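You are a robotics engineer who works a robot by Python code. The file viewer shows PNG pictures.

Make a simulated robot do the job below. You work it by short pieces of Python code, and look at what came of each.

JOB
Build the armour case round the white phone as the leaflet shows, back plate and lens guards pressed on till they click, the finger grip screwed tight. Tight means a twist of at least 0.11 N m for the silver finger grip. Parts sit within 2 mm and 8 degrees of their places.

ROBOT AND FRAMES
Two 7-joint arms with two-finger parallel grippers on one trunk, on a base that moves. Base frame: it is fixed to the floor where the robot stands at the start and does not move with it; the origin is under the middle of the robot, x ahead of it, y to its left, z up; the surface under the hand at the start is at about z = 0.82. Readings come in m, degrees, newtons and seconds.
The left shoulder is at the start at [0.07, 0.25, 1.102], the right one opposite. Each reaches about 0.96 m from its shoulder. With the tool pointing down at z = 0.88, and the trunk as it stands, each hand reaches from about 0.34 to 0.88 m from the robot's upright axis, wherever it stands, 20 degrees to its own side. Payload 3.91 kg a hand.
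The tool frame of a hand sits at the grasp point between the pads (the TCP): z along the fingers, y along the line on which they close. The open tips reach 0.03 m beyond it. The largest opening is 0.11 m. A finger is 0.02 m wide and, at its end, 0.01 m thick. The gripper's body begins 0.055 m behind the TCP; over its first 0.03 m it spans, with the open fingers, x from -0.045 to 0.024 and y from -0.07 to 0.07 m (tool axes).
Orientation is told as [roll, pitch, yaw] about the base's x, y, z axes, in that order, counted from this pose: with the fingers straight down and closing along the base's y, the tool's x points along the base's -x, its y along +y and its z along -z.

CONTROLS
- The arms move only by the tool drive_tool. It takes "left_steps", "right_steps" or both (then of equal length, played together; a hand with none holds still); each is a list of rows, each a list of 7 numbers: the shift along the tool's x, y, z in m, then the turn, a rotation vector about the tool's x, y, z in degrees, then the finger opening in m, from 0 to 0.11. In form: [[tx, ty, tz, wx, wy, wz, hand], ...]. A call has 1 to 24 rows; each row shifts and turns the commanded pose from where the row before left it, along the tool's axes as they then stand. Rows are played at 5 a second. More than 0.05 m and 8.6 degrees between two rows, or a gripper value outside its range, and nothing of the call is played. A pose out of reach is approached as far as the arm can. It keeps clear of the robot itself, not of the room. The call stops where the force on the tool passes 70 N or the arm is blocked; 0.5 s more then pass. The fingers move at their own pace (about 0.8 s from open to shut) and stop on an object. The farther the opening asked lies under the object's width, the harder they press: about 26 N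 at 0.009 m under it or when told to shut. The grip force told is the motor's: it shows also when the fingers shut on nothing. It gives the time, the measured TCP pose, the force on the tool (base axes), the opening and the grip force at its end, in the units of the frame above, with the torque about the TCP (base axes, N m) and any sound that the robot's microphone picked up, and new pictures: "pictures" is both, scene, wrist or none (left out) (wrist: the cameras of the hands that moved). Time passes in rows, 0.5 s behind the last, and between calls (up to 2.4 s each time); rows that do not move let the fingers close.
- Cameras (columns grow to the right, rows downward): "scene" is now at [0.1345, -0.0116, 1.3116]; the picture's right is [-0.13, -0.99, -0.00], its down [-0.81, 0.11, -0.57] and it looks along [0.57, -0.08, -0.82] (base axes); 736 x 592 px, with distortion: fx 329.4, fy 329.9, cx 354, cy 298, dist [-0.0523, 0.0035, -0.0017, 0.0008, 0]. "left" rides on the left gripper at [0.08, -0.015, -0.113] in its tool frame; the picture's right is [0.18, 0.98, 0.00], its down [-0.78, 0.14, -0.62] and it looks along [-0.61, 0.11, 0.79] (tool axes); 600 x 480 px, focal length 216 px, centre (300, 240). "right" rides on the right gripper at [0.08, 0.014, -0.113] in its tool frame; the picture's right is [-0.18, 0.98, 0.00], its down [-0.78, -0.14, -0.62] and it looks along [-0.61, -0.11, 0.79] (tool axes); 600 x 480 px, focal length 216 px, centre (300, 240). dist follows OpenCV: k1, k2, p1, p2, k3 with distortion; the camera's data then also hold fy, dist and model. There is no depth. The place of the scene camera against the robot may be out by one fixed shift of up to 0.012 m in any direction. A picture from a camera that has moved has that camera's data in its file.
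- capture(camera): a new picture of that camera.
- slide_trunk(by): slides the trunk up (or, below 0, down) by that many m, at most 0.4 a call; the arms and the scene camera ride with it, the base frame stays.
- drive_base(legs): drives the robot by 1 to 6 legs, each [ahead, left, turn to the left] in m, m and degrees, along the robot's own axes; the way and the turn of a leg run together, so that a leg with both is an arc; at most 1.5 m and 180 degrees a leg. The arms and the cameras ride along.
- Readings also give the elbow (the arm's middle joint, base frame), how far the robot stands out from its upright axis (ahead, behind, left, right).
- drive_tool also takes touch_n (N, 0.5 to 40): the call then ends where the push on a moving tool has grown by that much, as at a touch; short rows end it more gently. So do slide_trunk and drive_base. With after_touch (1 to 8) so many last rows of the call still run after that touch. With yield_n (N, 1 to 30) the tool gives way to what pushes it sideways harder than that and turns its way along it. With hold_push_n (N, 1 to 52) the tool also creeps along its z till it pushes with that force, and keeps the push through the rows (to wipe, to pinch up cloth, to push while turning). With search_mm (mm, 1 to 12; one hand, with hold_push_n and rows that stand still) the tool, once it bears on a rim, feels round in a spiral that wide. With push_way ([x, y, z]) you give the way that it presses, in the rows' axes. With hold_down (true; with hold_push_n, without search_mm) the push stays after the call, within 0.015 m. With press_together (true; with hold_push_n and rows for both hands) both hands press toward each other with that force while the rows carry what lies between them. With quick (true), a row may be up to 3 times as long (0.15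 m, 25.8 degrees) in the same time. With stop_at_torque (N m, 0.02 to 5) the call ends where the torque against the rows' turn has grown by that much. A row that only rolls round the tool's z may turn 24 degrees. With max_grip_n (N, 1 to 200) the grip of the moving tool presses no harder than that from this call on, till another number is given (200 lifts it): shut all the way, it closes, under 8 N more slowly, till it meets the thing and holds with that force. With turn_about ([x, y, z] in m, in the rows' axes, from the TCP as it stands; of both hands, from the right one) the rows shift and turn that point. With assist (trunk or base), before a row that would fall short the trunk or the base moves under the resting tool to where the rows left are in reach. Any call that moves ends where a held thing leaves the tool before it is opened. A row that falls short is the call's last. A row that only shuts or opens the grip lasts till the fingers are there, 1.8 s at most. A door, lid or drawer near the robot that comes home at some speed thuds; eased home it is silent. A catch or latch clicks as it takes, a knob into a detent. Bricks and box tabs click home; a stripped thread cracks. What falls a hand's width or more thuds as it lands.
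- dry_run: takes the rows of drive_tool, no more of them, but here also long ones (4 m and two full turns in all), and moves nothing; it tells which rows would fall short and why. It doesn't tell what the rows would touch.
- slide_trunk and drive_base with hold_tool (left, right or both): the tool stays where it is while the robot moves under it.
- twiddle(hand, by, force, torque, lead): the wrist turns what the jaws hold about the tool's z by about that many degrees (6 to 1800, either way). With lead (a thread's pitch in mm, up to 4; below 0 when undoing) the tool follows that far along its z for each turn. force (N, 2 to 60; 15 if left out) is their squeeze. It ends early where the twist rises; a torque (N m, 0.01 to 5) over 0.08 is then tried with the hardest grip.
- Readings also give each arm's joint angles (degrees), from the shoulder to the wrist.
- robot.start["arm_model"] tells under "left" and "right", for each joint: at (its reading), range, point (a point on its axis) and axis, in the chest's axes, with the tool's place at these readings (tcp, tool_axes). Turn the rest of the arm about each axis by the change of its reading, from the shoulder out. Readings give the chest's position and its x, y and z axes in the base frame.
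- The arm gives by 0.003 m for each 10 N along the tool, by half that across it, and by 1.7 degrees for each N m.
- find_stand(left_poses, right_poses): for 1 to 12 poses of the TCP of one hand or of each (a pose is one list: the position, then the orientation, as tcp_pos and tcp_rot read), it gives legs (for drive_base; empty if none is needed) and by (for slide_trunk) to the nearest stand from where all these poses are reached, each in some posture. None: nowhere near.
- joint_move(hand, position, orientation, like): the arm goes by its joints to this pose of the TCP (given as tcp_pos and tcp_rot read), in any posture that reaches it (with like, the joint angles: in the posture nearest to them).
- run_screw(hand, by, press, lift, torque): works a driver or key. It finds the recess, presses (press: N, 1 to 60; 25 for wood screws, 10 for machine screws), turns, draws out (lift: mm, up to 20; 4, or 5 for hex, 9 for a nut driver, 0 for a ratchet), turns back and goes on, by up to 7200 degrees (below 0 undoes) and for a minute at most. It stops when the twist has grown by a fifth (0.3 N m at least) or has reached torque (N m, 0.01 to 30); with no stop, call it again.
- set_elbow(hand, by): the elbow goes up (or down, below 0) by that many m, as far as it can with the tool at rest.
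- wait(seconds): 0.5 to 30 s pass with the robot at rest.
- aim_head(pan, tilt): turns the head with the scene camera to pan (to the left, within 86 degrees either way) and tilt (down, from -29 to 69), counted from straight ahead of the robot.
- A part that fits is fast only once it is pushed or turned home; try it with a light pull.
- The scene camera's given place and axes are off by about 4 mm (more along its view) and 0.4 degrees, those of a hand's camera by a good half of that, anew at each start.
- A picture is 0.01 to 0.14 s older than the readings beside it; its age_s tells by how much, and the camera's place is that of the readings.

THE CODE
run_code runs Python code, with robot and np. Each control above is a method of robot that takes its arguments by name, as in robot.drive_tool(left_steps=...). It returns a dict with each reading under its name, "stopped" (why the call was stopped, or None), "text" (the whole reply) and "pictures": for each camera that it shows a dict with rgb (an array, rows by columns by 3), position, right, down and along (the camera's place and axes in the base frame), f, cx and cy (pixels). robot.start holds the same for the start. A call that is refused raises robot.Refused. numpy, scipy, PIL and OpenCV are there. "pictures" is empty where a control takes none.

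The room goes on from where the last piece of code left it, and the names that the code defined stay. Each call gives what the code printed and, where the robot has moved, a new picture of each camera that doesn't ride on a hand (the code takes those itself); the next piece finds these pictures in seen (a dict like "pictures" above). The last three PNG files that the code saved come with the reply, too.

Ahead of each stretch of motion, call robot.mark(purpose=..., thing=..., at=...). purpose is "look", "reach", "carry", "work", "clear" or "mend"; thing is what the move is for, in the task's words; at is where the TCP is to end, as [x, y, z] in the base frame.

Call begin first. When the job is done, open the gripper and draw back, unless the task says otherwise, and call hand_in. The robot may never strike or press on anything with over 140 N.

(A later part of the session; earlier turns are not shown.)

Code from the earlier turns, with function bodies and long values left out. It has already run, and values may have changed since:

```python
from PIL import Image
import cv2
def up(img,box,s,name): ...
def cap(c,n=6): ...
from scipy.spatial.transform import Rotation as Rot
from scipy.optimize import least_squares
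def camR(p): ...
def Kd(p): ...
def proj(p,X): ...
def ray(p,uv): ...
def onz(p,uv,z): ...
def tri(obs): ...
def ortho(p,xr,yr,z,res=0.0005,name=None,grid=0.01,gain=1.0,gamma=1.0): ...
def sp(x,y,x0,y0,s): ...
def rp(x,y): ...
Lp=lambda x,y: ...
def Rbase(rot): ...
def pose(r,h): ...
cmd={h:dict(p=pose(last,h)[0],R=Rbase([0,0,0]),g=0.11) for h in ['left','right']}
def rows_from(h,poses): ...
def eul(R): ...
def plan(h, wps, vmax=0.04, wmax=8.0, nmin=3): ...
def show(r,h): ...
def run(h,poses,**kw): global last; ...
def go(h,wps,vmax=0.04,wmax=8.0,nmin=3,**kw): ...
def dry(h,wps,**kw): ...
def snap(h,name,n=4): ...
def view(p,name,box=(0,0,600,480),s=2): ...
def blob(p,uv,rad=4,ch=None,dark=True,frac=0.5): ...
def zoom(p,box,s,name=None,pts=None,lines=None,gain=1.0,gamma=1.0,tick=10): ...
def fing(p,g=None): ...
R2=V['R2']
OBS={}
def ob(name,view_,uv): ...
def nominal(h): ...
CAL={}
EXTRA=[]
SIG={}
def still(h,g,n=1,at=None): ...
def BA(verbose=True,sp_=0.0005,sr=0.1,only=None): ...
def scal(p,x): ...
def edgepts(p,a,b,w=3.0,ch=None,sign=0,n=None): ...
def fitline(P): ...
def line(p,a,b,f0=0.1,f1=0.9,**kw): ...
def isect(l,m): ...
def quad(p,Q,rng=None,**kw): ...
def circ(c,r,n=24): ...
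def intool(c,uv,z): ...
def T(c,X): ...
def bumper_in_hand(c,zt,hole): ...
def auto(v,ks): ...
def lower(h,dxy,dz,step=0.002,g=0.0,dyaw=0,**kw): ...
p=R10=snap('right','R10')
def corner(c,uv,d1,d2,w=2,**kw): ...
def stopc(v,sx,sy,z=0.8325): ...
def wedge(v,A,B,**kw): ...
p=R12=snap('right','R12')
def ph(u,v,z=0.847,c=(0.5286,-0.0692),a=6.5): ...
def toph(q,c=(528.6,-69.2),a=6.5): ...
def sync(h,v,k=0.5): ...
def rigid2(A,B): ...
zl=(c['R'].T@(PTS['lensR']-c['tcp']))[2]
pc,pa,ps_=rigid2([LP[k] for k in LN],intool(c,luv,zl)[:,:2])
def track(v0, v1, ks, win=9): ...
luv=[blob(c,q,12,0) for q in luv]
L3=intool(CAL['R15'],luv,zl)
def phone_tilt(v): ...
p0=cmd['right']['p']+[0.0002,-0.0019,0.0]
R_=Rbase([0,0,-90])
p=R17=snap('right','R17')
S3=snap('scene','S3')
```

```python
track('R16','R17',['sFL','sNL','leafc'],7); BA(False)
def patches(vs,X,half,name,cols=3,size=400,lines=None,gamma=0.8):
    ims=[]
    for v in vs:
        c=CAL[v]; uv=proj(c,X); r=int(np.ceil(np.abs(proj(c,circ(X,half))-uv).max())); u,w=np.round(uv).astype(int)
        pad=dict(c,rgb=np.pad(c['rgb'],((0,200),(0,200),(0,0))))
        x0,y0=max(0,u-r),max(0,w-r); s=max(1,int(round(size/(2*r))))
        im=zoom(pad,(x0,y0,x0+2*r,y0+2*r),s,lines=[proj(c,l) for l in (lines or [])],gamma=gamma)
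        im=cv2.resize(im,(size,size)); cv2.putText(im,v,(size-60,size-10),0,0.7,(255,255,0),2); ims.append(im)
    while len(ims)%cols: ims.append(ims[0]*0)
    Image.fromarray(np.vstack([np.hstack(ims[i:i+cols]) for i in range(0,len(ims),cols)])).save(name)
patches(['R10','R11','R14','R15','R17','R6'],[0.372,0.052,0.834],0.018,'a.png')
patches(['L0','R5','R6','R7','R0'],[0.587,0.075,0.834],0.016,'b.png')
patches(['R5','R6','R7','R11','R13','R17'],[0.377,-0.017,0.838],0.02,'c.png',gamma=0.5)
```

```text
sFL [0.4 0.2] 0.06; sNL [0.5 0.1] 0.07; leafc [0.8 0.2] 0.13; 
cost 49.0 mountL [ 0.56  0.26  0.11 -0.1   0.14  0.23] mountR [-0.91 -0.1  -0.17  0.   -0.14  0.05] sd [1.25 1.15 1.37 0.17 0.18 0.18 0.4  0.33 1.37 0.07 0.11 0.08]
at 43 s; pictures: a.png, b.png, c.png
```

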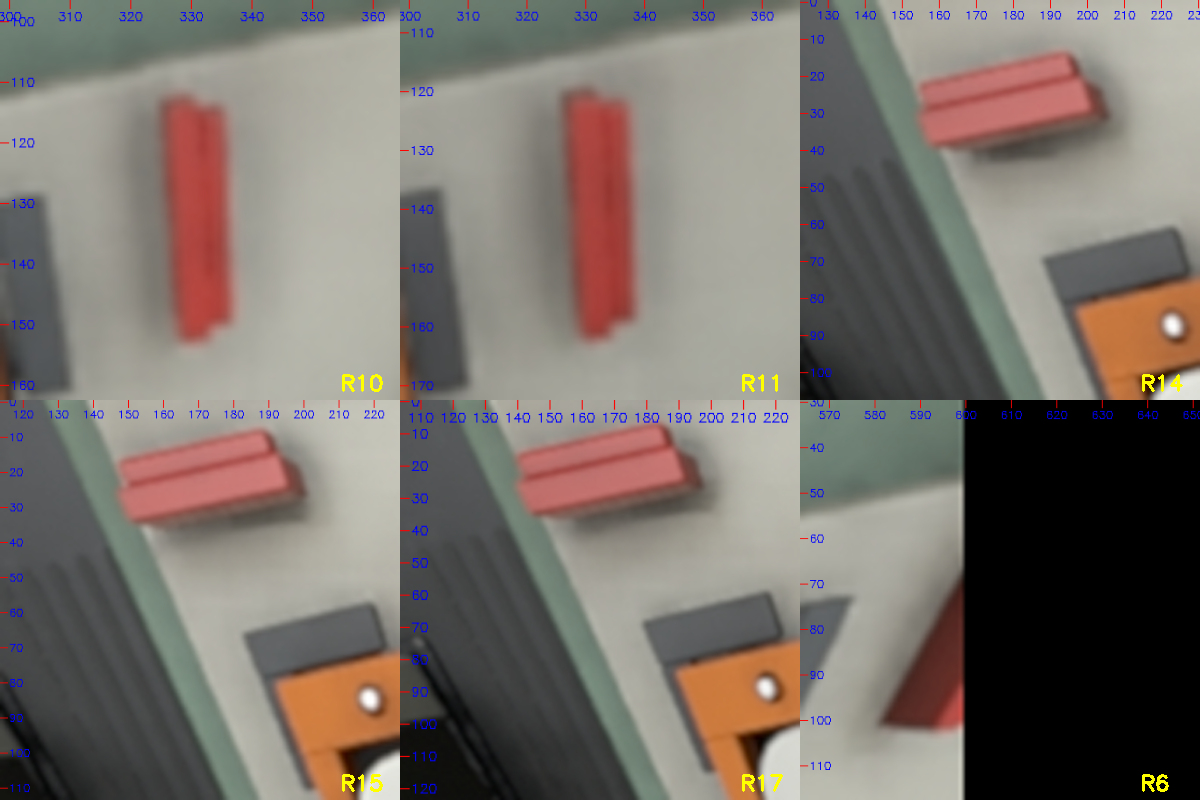

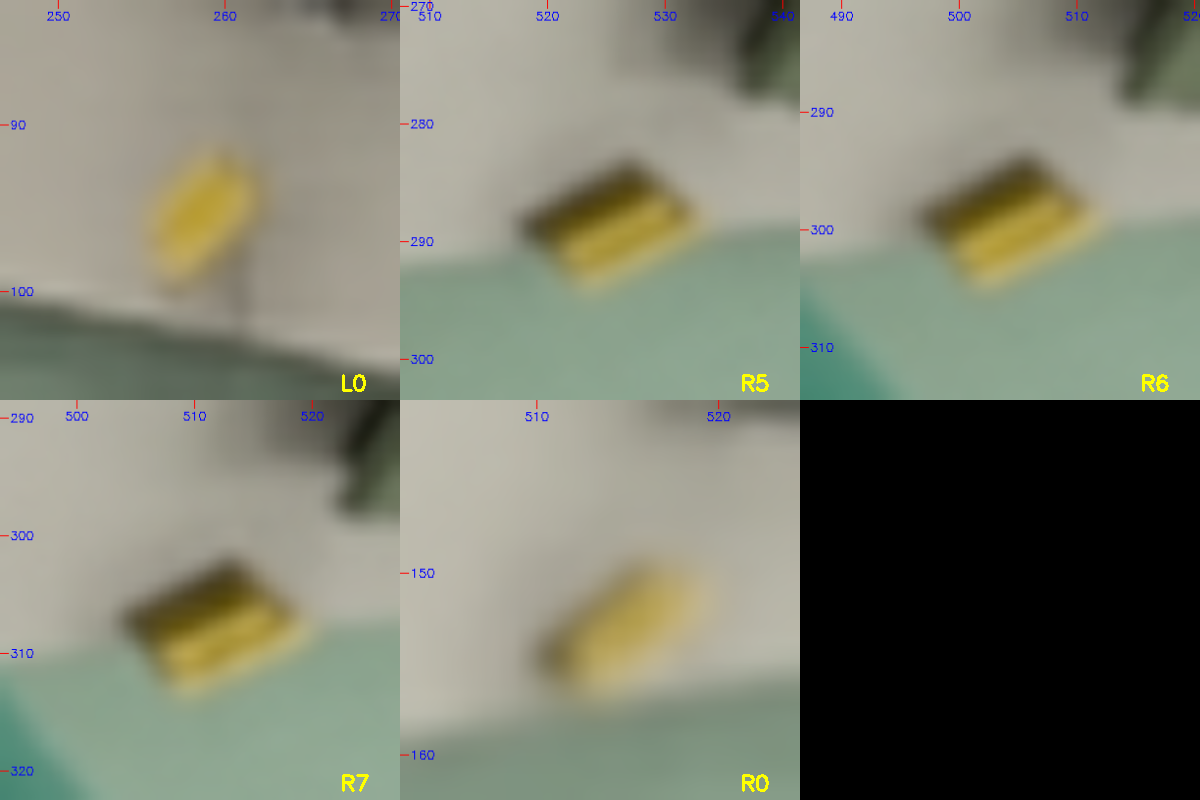

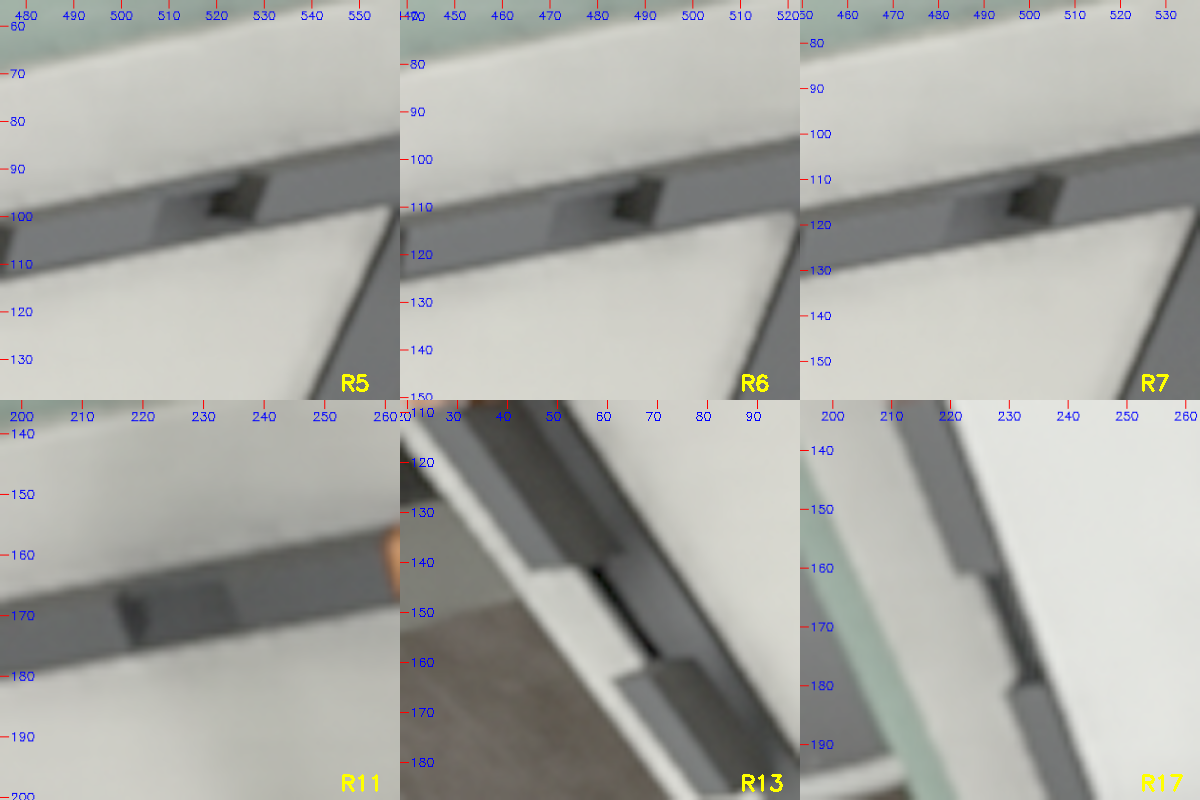

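```python
for nm,a,b in [('body n-',(326.5,121),(143.5,35.5)),('body f-',(329.5,162.3),(192,24.5)),('body n+',(332,120.3),(139.5,25)),('body f+',(334.5,161.5),(188,13.5)),('rib n',(337,121.3),(139.5,16)),('rib f',(338.3,159),(184,6))]:
    print(nm,tri([(CAL['R11'],a),(CAL['R17'],b)]))
print('bottom',tri([(CAL['R6'],(582.5,101)),(CAL['R17'],(197.5,27))]))
a=zoom(CAL['R17'],(132,0,207,45),14); b=zoom(CAL['R14'],(147,3,222,48),14); Image.fromarray(np.vstack([a,b])).save('a.png')
ims=[ortho(CAL[v],(0.365,0.47),(-0.05,0.035),0.8422,0.00014,None,0.01,gamma=0.55) for v in('R17','R13')]
Image.fromarray(np.hstack(ims)).save('b.png')
a=zoom(dict(rgb=R2['rgb'][::-1,::-1]),(0,0,90,40),12); b=zoom(dict(rgb=R12['rgb'][::-1,::-1]),(0,70,90,170),12); Image.fromarray(np.vstack([a,b])).save('c.png')
```

```text
body n- (array([0.3607, 0.0486, 0.8381]), [array([ 0.06, -0.  ]), array([0.04, 0.1 ])])
body f- (array([0.3849, 0.048 , 0.838 ]), [array([-0.06,  0.  ]), array([-0.03, -0.11])])
body n+ (array([0.361 , 0.052 , 0.8379]), [array([ 0.35, -0.01]), array([0.25, 0.61])])
body f+ (array([0.3849, 0.0514, 0.8383]), [array([0.19, 0.  ]), array([0.11, 0.39])])
rib n (array([0.3622, 0.0549, 0.8367]), [array([ 0.25, -0.  ]), array([0.19, 0.46])])
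rib f (array([0.384 , 0.054 , 0.8374]), [array([0.18, 0.  ]), array([0.11, 0.38])])
bottom (array([0.385 , 0.0478, 0.8321]), [array([-0.23,  0.16]), array([-0.23, -0.12])])
at 43 s; pictures: a.png, b.png, c.png
```

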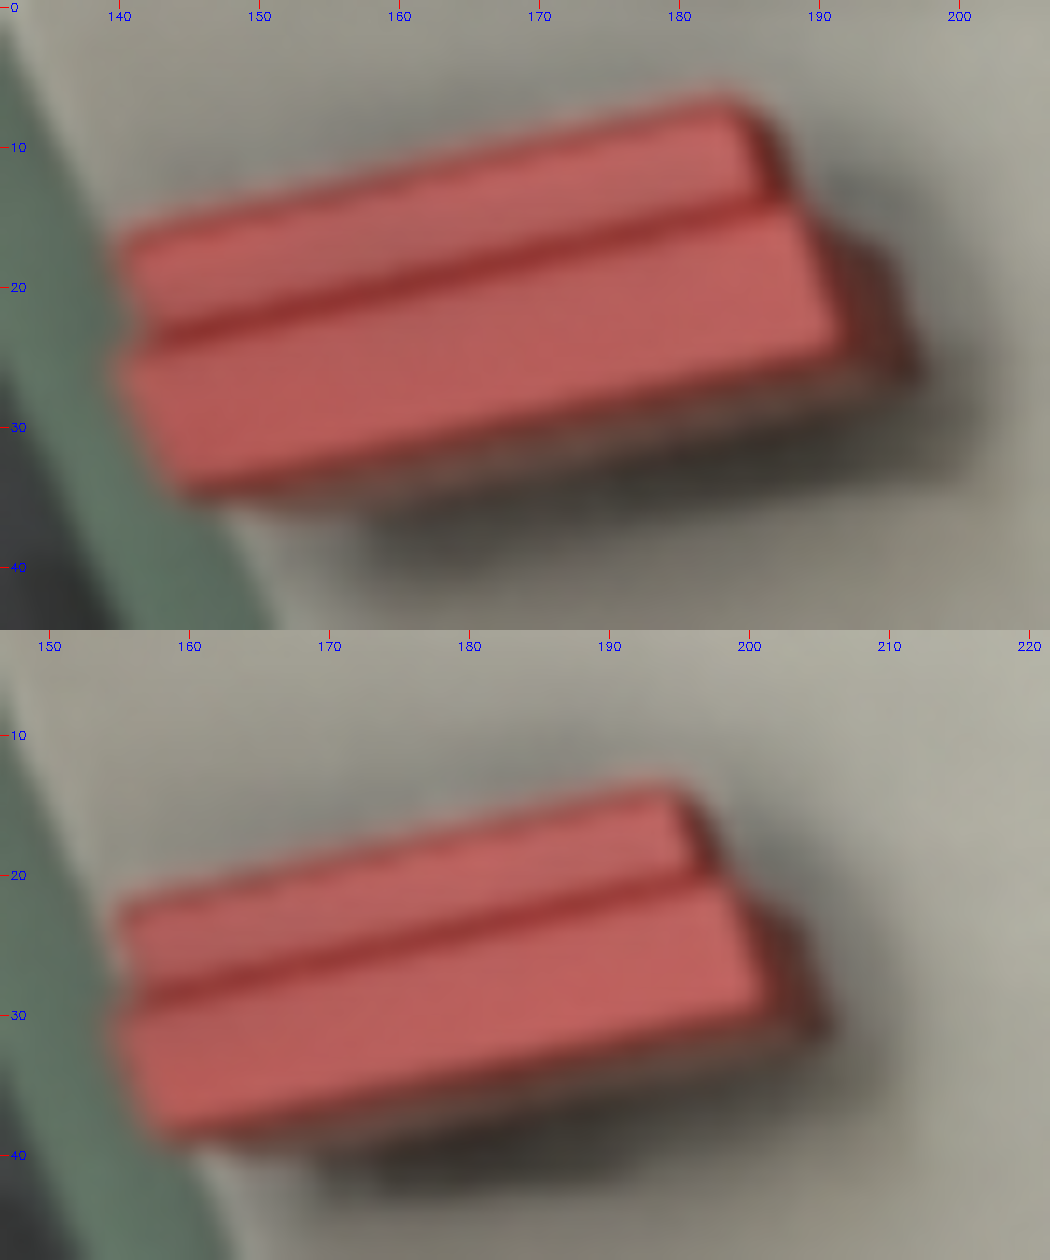

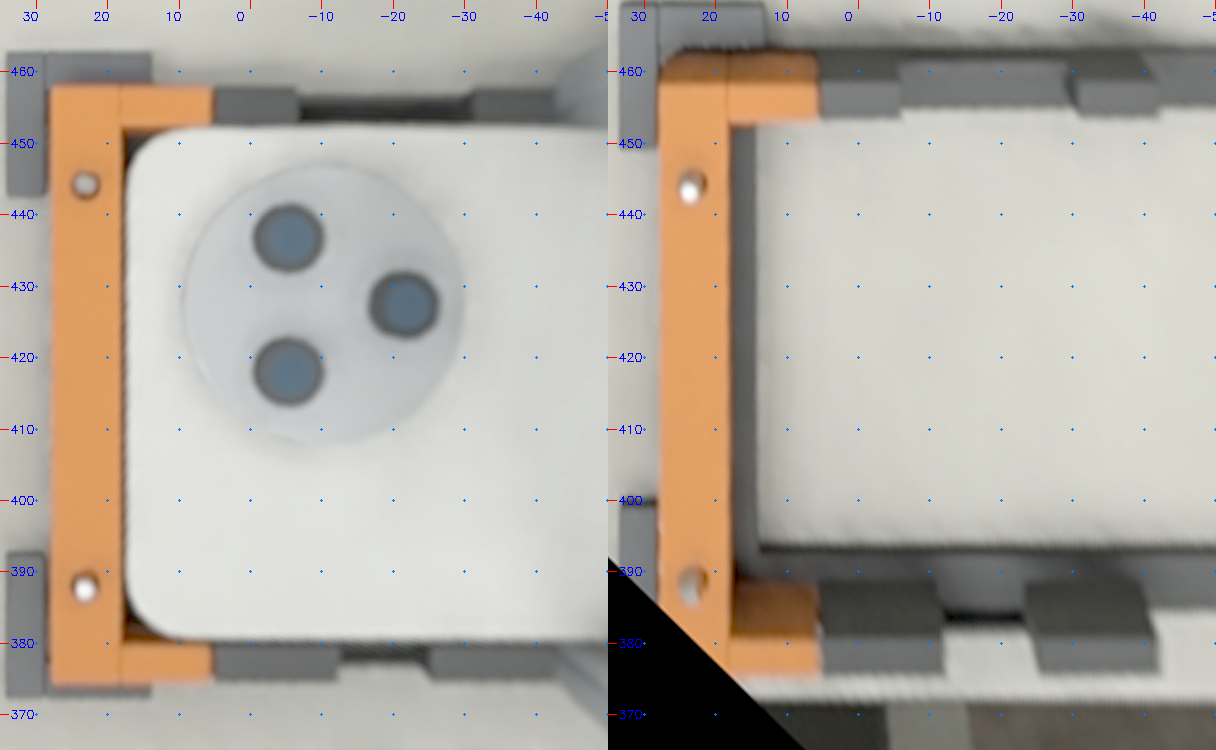

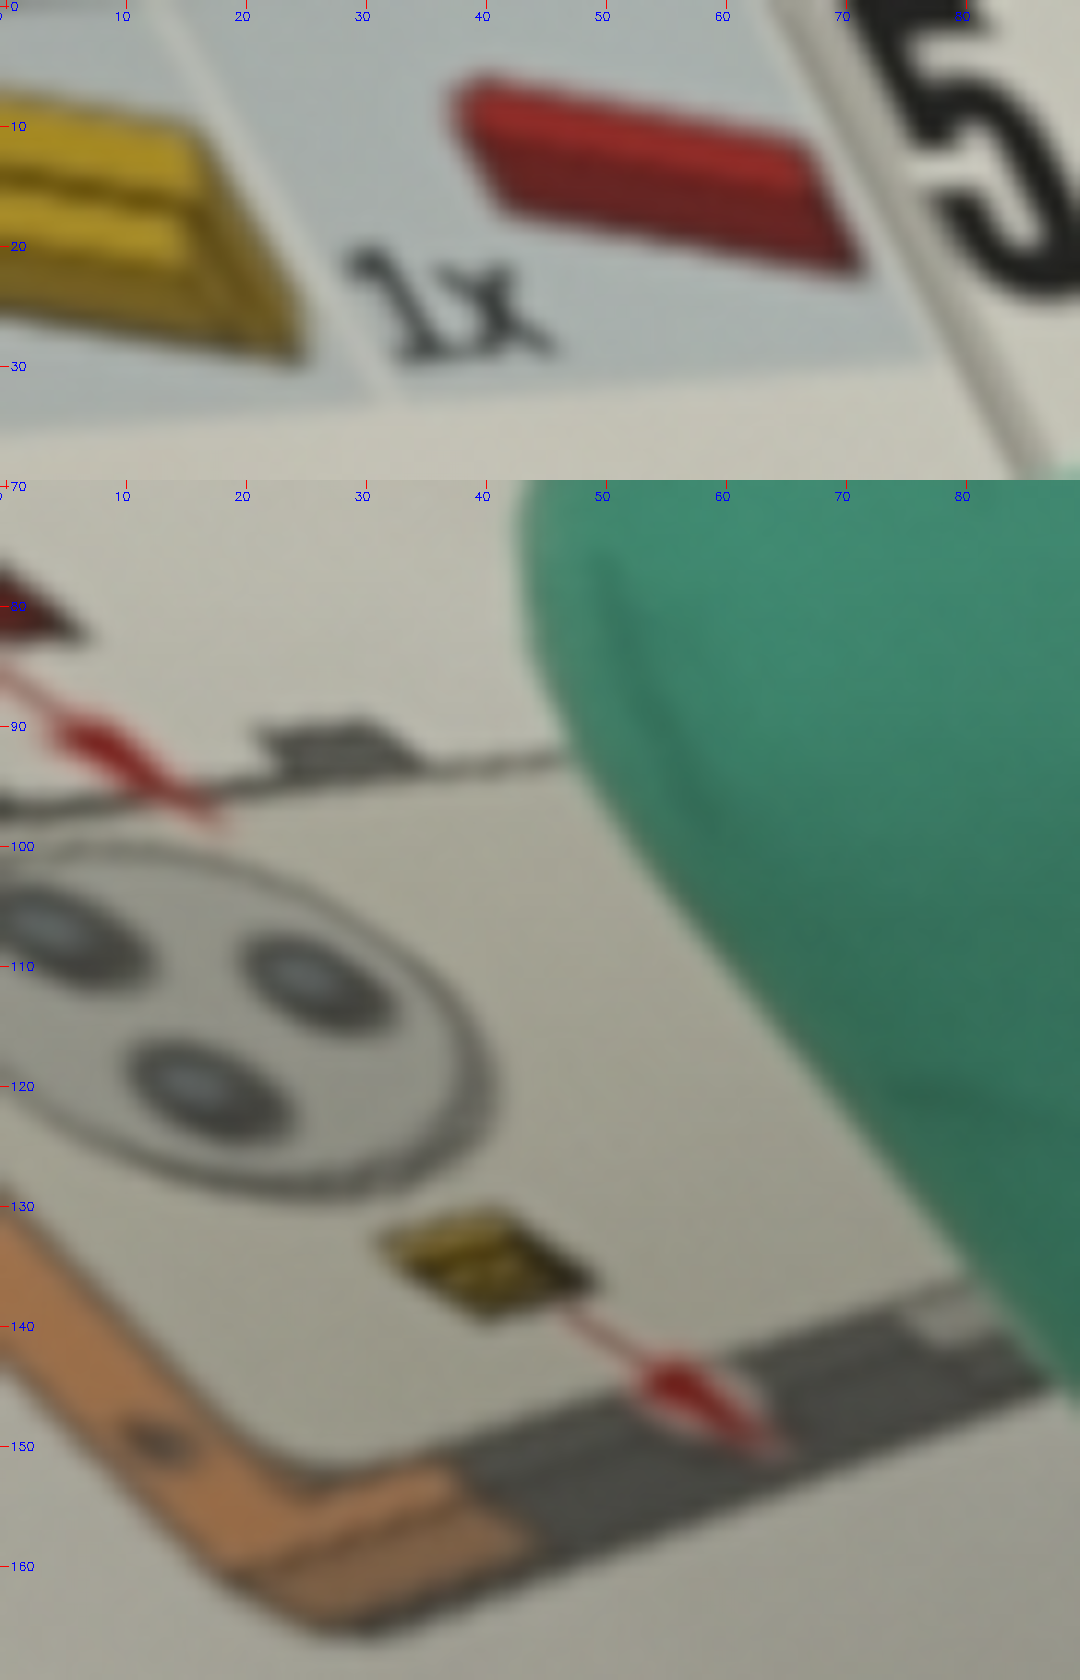

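```python
robot.mark(purpose='clear',thing='white phone',at=[0.416,-0.056,0.865])
p0=cmd['right']['p']+[0,0,0.002]
r=run('right',[(p0,cmd['right']['R'],0.088)])
robot.mark(purpose='reach',thing='red button',at=[0.373,0.053,0.865])
r=go('right',[([0.4155,-0.054,0.884],-90,0.088),([0.395,0.0,0.895],-90.7,0.062),([0.374,0.049,0.886],-91.5,0.04),([0.373,0.053,0.873],-91.5,0.038)],vmax=0.025)
p=R18=snap('right','R18'); view(p,'a.png'); BA(False); zoom(p,(240,160,360,260),10,'b.png',lines=fing(CAL['R18']))
S3=snap('scene','S3'); up(S3['rgb'],(290,275,440,365),8,'c.png')
```

```text
t 43.5 stop: None | pos [0.4176, -0.0565, 0.8638] rot [-0.3, -0.4, -89.8] F [1.0, 0.1, -1.0] M [-0.03, -0.02, 0.0] gap 0.0875 grip 0.1 q [85.9, 28.8, -92.5, 124.3, -95.4, 88.8, 5.6]
   right joints allow a turn about the tool's z of : [170.0, -170.0]
   cmd [ 0.4162 -0.0565  0.8646] [  0.   0. -90.]
t 45.9 stop: None | pos [0.3705, 0.054, 0.8715] rot [-0.6, -0.4, -91.3] F [1.0, -0.3, 0.3] M [-0.01, 0.01, 0.02] gap 0.0398 grip 0.0 q [86.0, 10.6, -91.6, 118.8, -94.1, 90.0, 19.7]
   right joints allow a turn about the tool's z of : [150.0, -190.0]
   cmd [0.373 0.053 0.873] [  0.    0.  -91.5]
R18 cam in tool [ 0.0799  0.0162 -0.1144] in cmd [ 0.0817  0.0146 -0.1122] [-27.6799 -33.1085  96.2805]
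cost 49.0 mountL [ 0.56  0.26  0.11 -0.1   0.14  0.23] mountR [-0.91 -0.1  -0.17  0.   -0.13  0.05] sd [1.25 1.15 1.37 0.17 0.18 0.18 0.4  0.33 1.37 0.07 0.11 0.08]
at 46 s; pictures: scene, a.png, b.png, c.png
```

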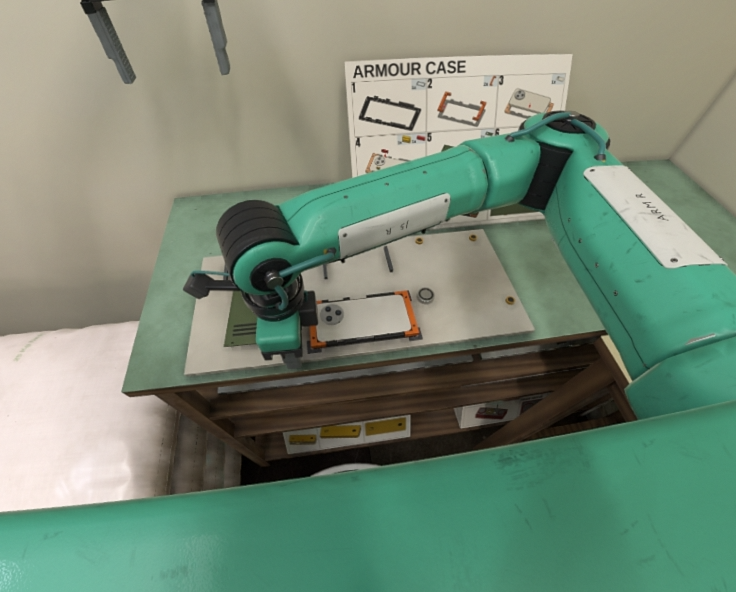

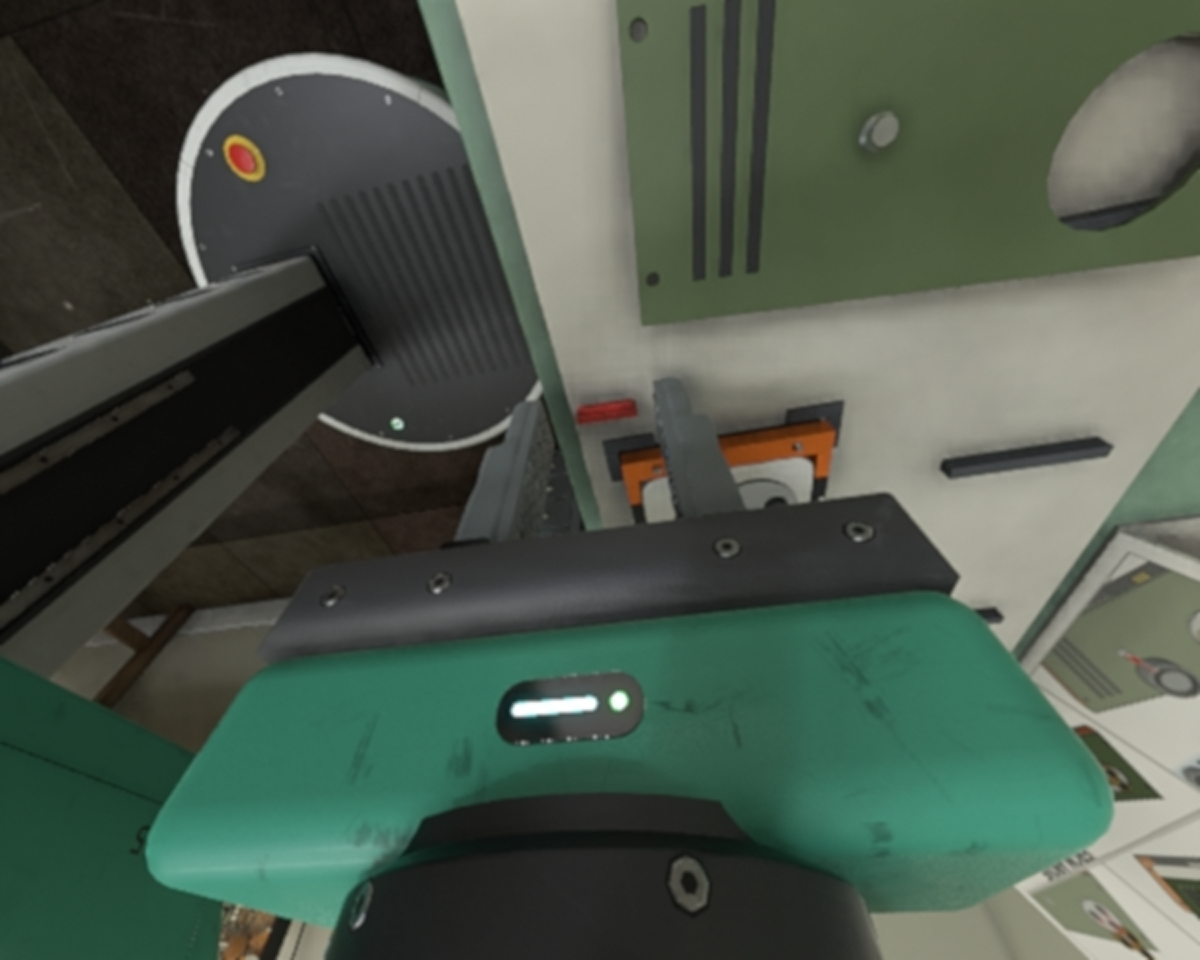

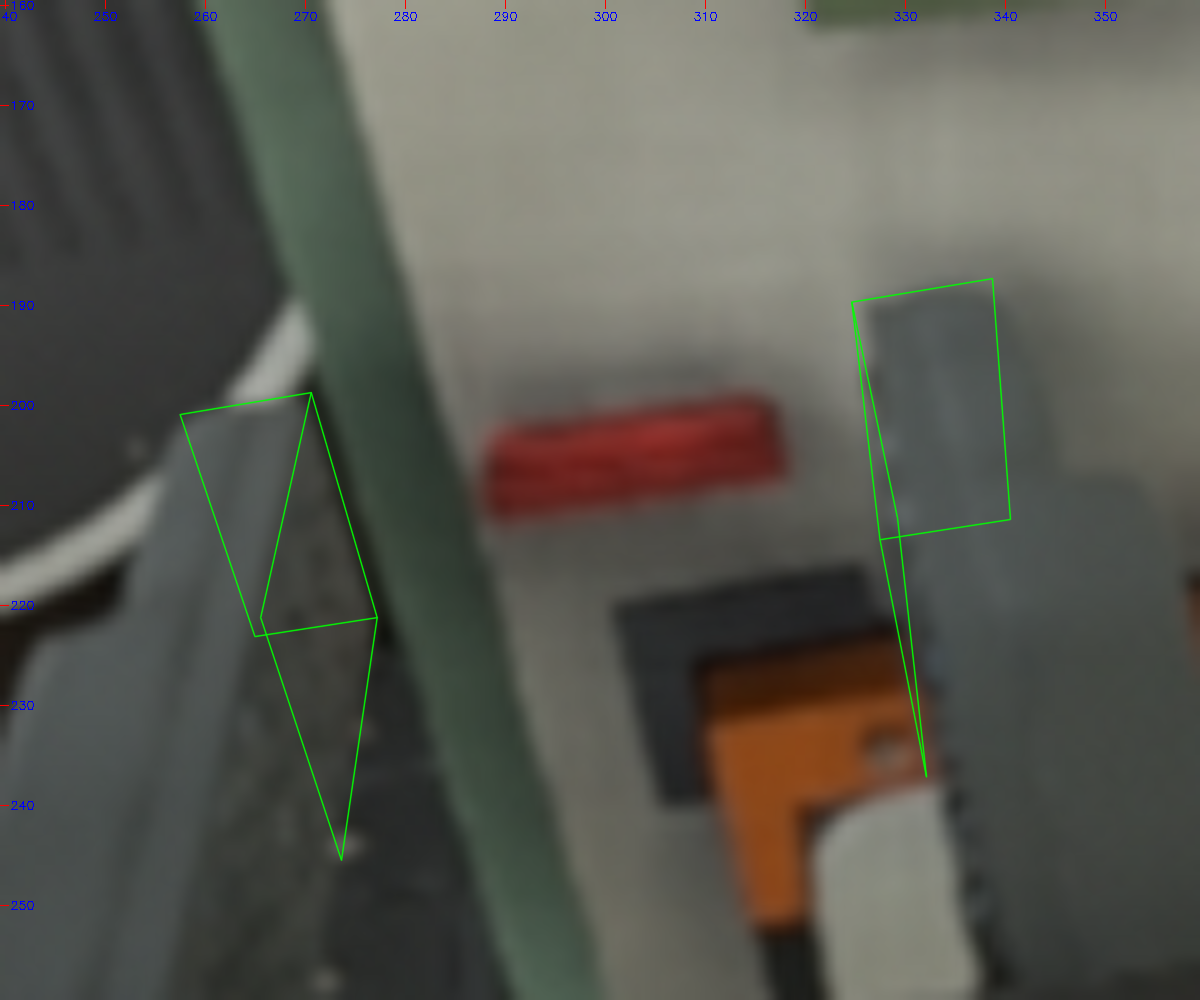

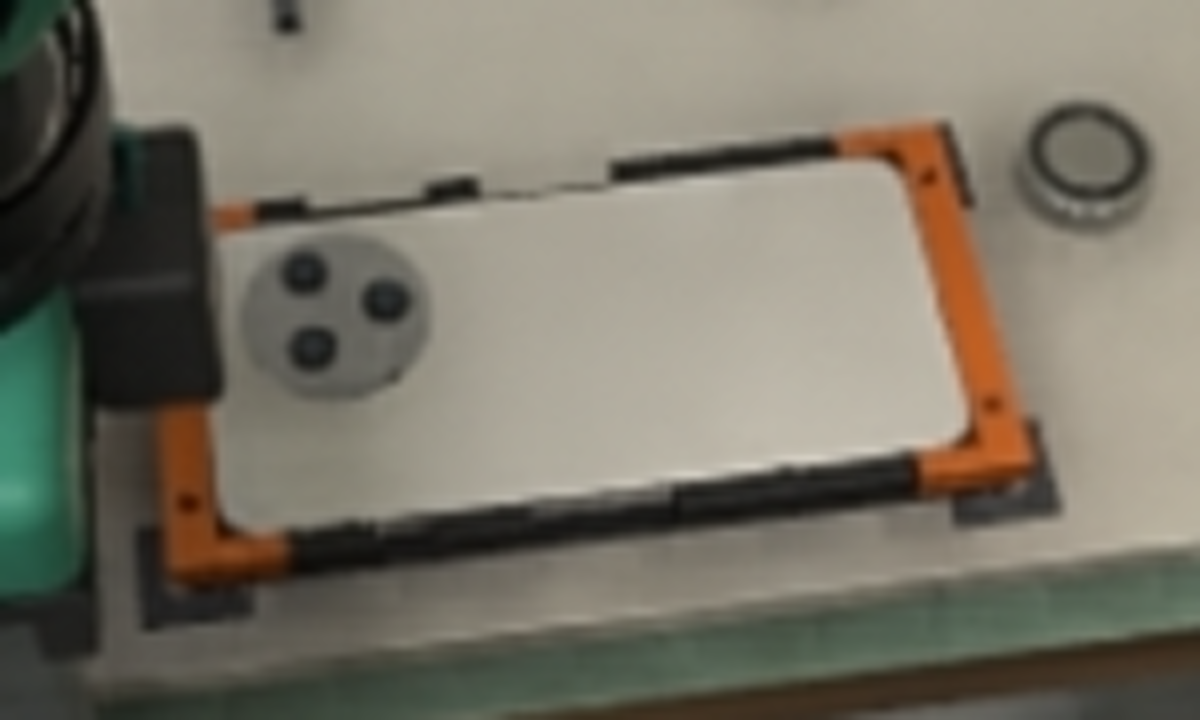

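```python
ob('sNL','R18',corner(R18,(300.5,220),(325,216),(305.5,240))); ob('sFL','R18',corner(R18,Lp(843,401),Lp(787,410),Lp(838,445))); ob('leafc','R18',Lp(1118,527))
ob('PhA','R18',blob(R18,Lp(653,279),6,1)); ob('PhA','R10',blob(R10,Lp(799,317),5,1)); ob('PhB','R10',blob(R10,Lp(959,296),5,1)); ob('PhB','R18',Lp(638,29))
SIG['PhB']=0.5
BA(False); track('R10','R11',['PhA','PhB'],5); BA(only=['R18'])
ims=[]
for v,g in[('R0',0.11),('R12',0.094),('R3',0.032)]:
    c=CAL[v]; row=[]
    for s_ in(-1,1):
        u,w=proj(c,T(c,[0,s_*g/2,0.03])).round().astype(int); row.append(zoom(c,(u-24,w-20,u+24,w+20),10,lines=fing(c,g),gamma=0.7))
    ims.append(np.hstack(row))
Image.fromarray(np.vstack(ims)).save('a.png')
```

```text
cost 51.7 mountL [ 0.59  0.35  0.05 -0.11  0.14  0.22] mountR [-0.82 -0.1  -0.12  0.   -0.16  0.04] sd [1.26 1.15 1.37 0.17 0.18 0.18 0.38 0.32 1.37 0.07 0.11 0.07]
PhA [ 0.1 -0.2] 0.11; PhB [ 0.1 -0.5] 0.13; 
cost 51.8 mountL [ 0.59  0.34  0.05 -0.11  0.14  0.22] mountR [-0.82 -0.11 -0.12  0.   -0.16  0.04] sd [1.26 1.15 1.37 0.17 0.18 0.18 0.38 0.32 1.37 0.07 0.11 0.07]
R18 tcp [0.3716 0.0539 0.8726] [ -0.55  -0.45 -91.4 ] dev [ 0.3  0.   0.5 -0.2 -0.2 -0.5] -cmd [-1.4  0.9 -0.4]
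leafc [ 0.6184 -0.0774  0.8239] [0.4 0.4 1.4] R0:0.5 L0:1.0 R1:0.2 R2:0.4 R3:0.2 R4:0.2 R13:0.0 R12:0.3 R14:0.1 R15:0.2 R16:0.2 R17:0.2 R18:1.0
sNL [0.3679 0.0351 0.8325] [0.3 0.3 1.4] R6:0.3 R7:0.9 R10:0.2 R12:0.1 R11:0.1 R14:0.2 R15:0.2 R16:0.4 R17:0.1 R18:0.2
sFL [0.4654 0.0351 0.8319] [0.3 0.3 1.4] R12:0.1 R13:0.3 R14:0.2 R15:0.2 R16:0.2 R17:0.1 R18:0.4
PhA [0.3968 0.0959 0.84  ] [0.3 0.4 1.5] R18:0.0 R10:0.0 R11:0.0
PhB [0.4008 0.1515 0.8351] [0.4 0.5 1.6] R10:0.1 R18:0.1 R11:0.1
at 46 s; pictures: a.png
```

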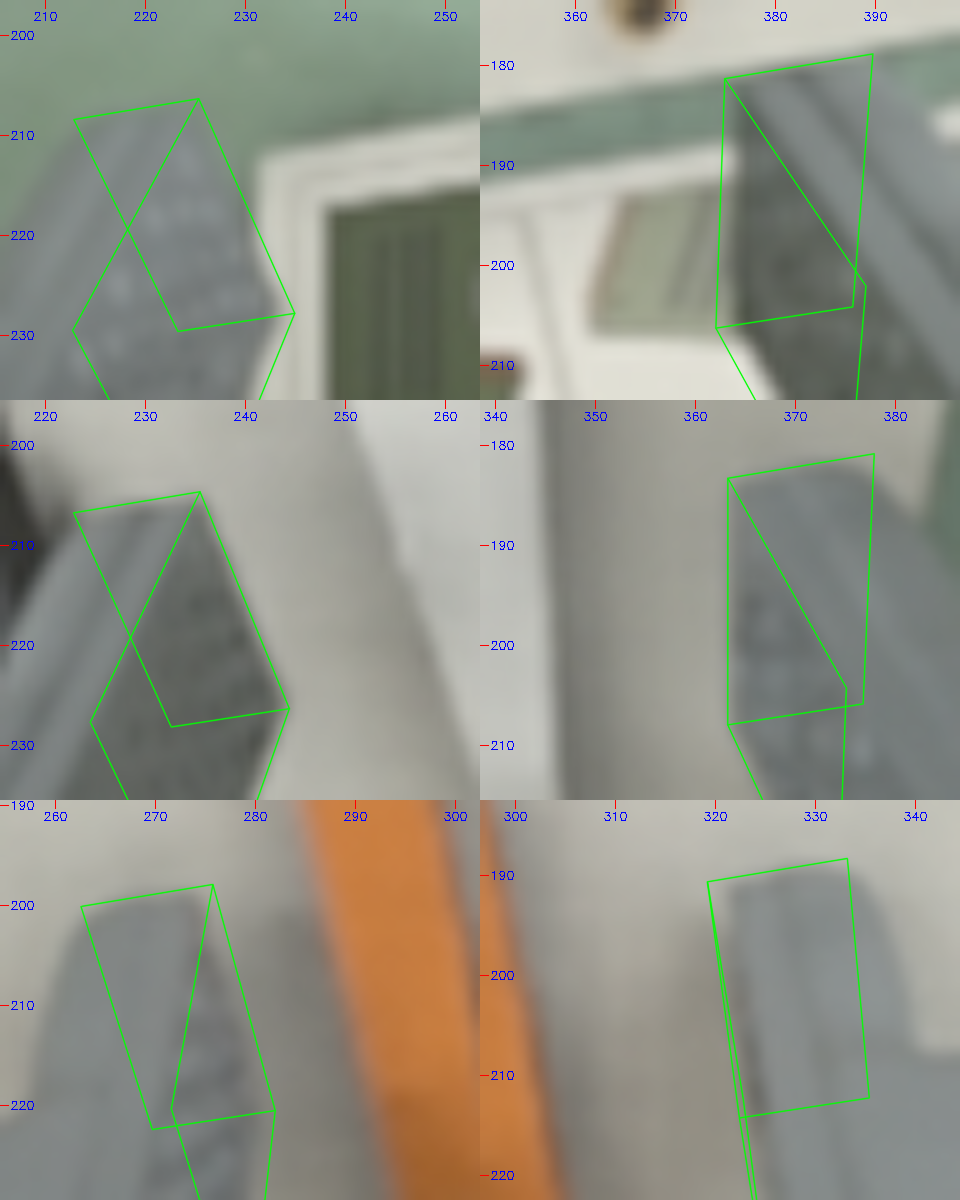

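```python
OBS['PhB'].pop('R18'); EXTRA.append(lambda X,C:[(X['PhA'][2]-X['PhB'][2])/0.0002])
sync('right','R18',0.6); cmd['right']['R']=CAL['R18']['R'].copy()
ps=plan('right',[([0.3729,0.0532,0.8642],-91.5,0.032)],vmax=0.005)
r=run('right',ps+still('right',0.0,1,ps[-1]),max_grip_n=10)
p=R19=snap('right','R19'); BA(False); zoom(p,(240,160,360,260),10,'b.png',gamma=0.7)
track('R18','R19',['sFL','leafc','PhA'],6); BA(only=['R19'])
```

```text
t 47.4 stop: None | pos [0.3712, 0.0524, 0.8645] rot [-0.1, 0.0, -91.5] F [0.0, -0.8, 0.7] M [0.03, 0.01, -0.03] gap 0.0234 grip 9.2 q [85.4, 10.8, -92.5, 119.0, -95.7, 89.4, 19.8]
   right joints allow a turn about the tool's z of : [160.0, -190.0]
   cmd [0.3729 0.0532 0.8642] [  0.    0.  -91.5]
R19 cam in tool [ 0.0815  0.0161 -0.1124] in cmd [ 0.0806  0.0146 -0.1127] [-27.7471 -33.2094  96.1463]
cost 52.0 mountL [ 0.59  0.34  0.05 -0.11  0.14  0.22] mountR [-0.82 -0.11 -0.12  0.   -0.15  0.04] sd [1.26 1.15 1.37 0.17 0.18 0.18 0.38 0.32 1.37 0.07 0.11 0.07]
sFL [0.2 0.1] 0.04; leafc [-0.5 -0.1] 0.18; PhA [0.3 0.1] 0.13; 
cost 53.6 mountL [ 0.62  0.36  0.02 -0.11  0.15  0.21] mountR [-0.79 -0.16 -0.09 -0.   -0.17  0.03] sd [1.26 1.15 1.37 0.17 0.18 0.18 0.37 0.31 1.37 0.07 0.1  0.07]
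R19 tcp [0.372  0.0531 0.8645] [ -0.07  -0.1  -91.52] dev [-0.2  0.3  0.2 -0.2 -0.4 -0.2] -cmd [-0.9 -0.1  0.3]
leafc [ 0.6184 -0.0774  0.8238] [0.3 0.4 1.4] R0:0.5 L0:1.1 R1:0.2 R2:0.4 R3:0.2 R4:0.2 R13:0.1 R12:0.4 R14:0.1 R15:0.1 R16:0.2 R17:0.2 R18:0.9 R19:0.8
sFL [0.4653 0.0351 0.8321] [0.3 0.3 1.4] R12:0.2 R13:0.3 R14:0.2 R15:0.2 R16:0.2 R17:0.1 R18:0.3 R19:0.3
PhA [0.3968 0.0959 0.84  ] [0.3 0.3 1.5] R18:0.0 R10:0.0 R11:0.0 R19:0.0
at 47 s; pictures: scene, b.png
```

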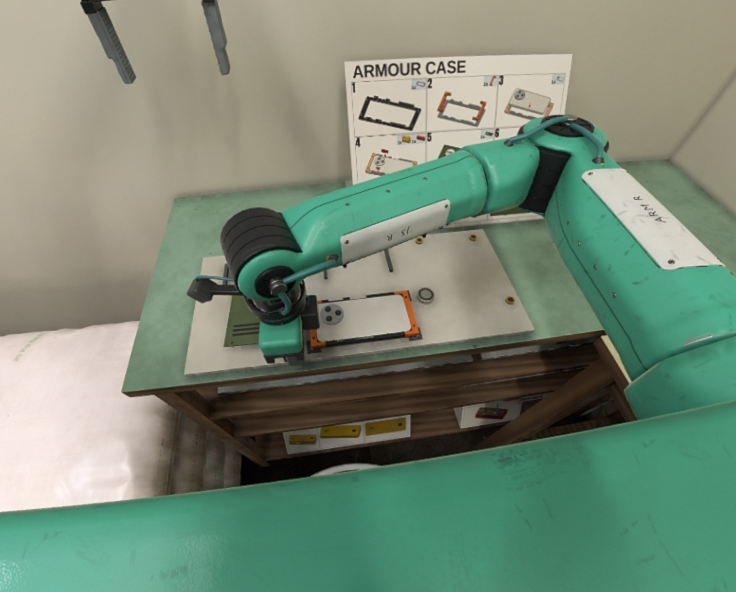

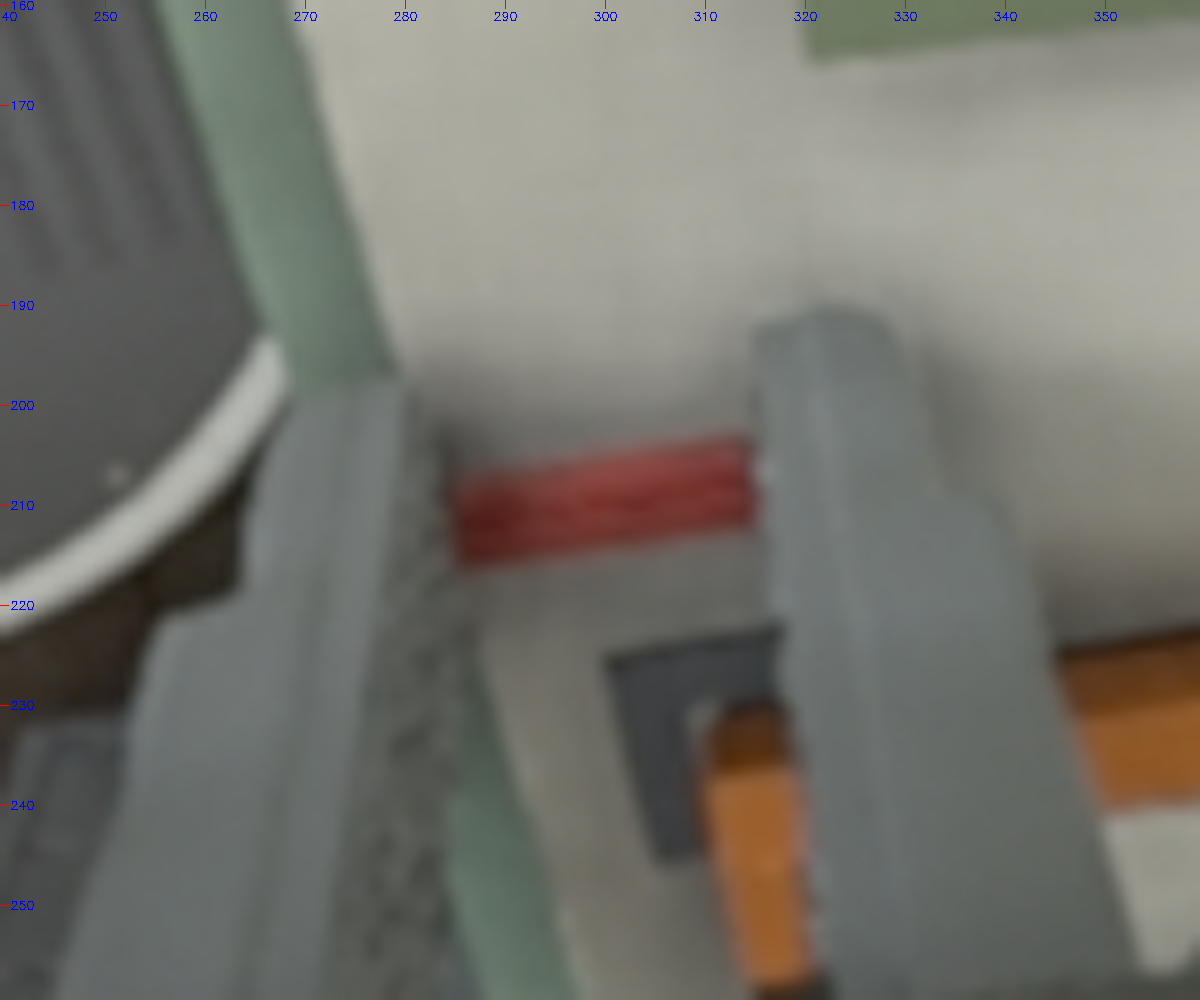

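```python
sync('right','R19',0.4)
robot.mark(purpose='carry',thing='red button',at=[0.4576,-0.0189,0.872])
r=go('right',[([0.375,0.052,0.886],-96,0),([0.415,0.017,0.899],-137,0),([0.455,-0.017,0.890],-176,0),([0.4576,-0.0189,0.879],-180,0)],vmax=0.02,wmax=8.4)
p=R20=snap('right','R20'); view(p,'a.png'); zoom(p,(240,160,360,260),10,'b.png',gamma=0.7)
```

```text
t 51.3 stop: None | pos [0.4573, -0.0198, 0.8784] rot [-0.1, 0.1, -179.9] F [-0.7, -0.6, 0.1] M [-0.01, 0.0, -0.03] gap 0.0232 grip 9.4 q [85.6, 23.5, -89.1, 115.1, -94.2, 90.8, 91.4]
   right joints allow a turn about the tool's z of : [80.0, -260.0]
   cmd [ 0.4576 -0.0189  0.879 ] [   0.    0. -180.]
R20 cam in tool [ 0.0821  0.0153 -0.1154] in cmd [ 0.0816  0.0163 -0.1149] [-27.6148 -33.3104  96.0523]
at 51 s; pictures: scene, a.png, b.png
```

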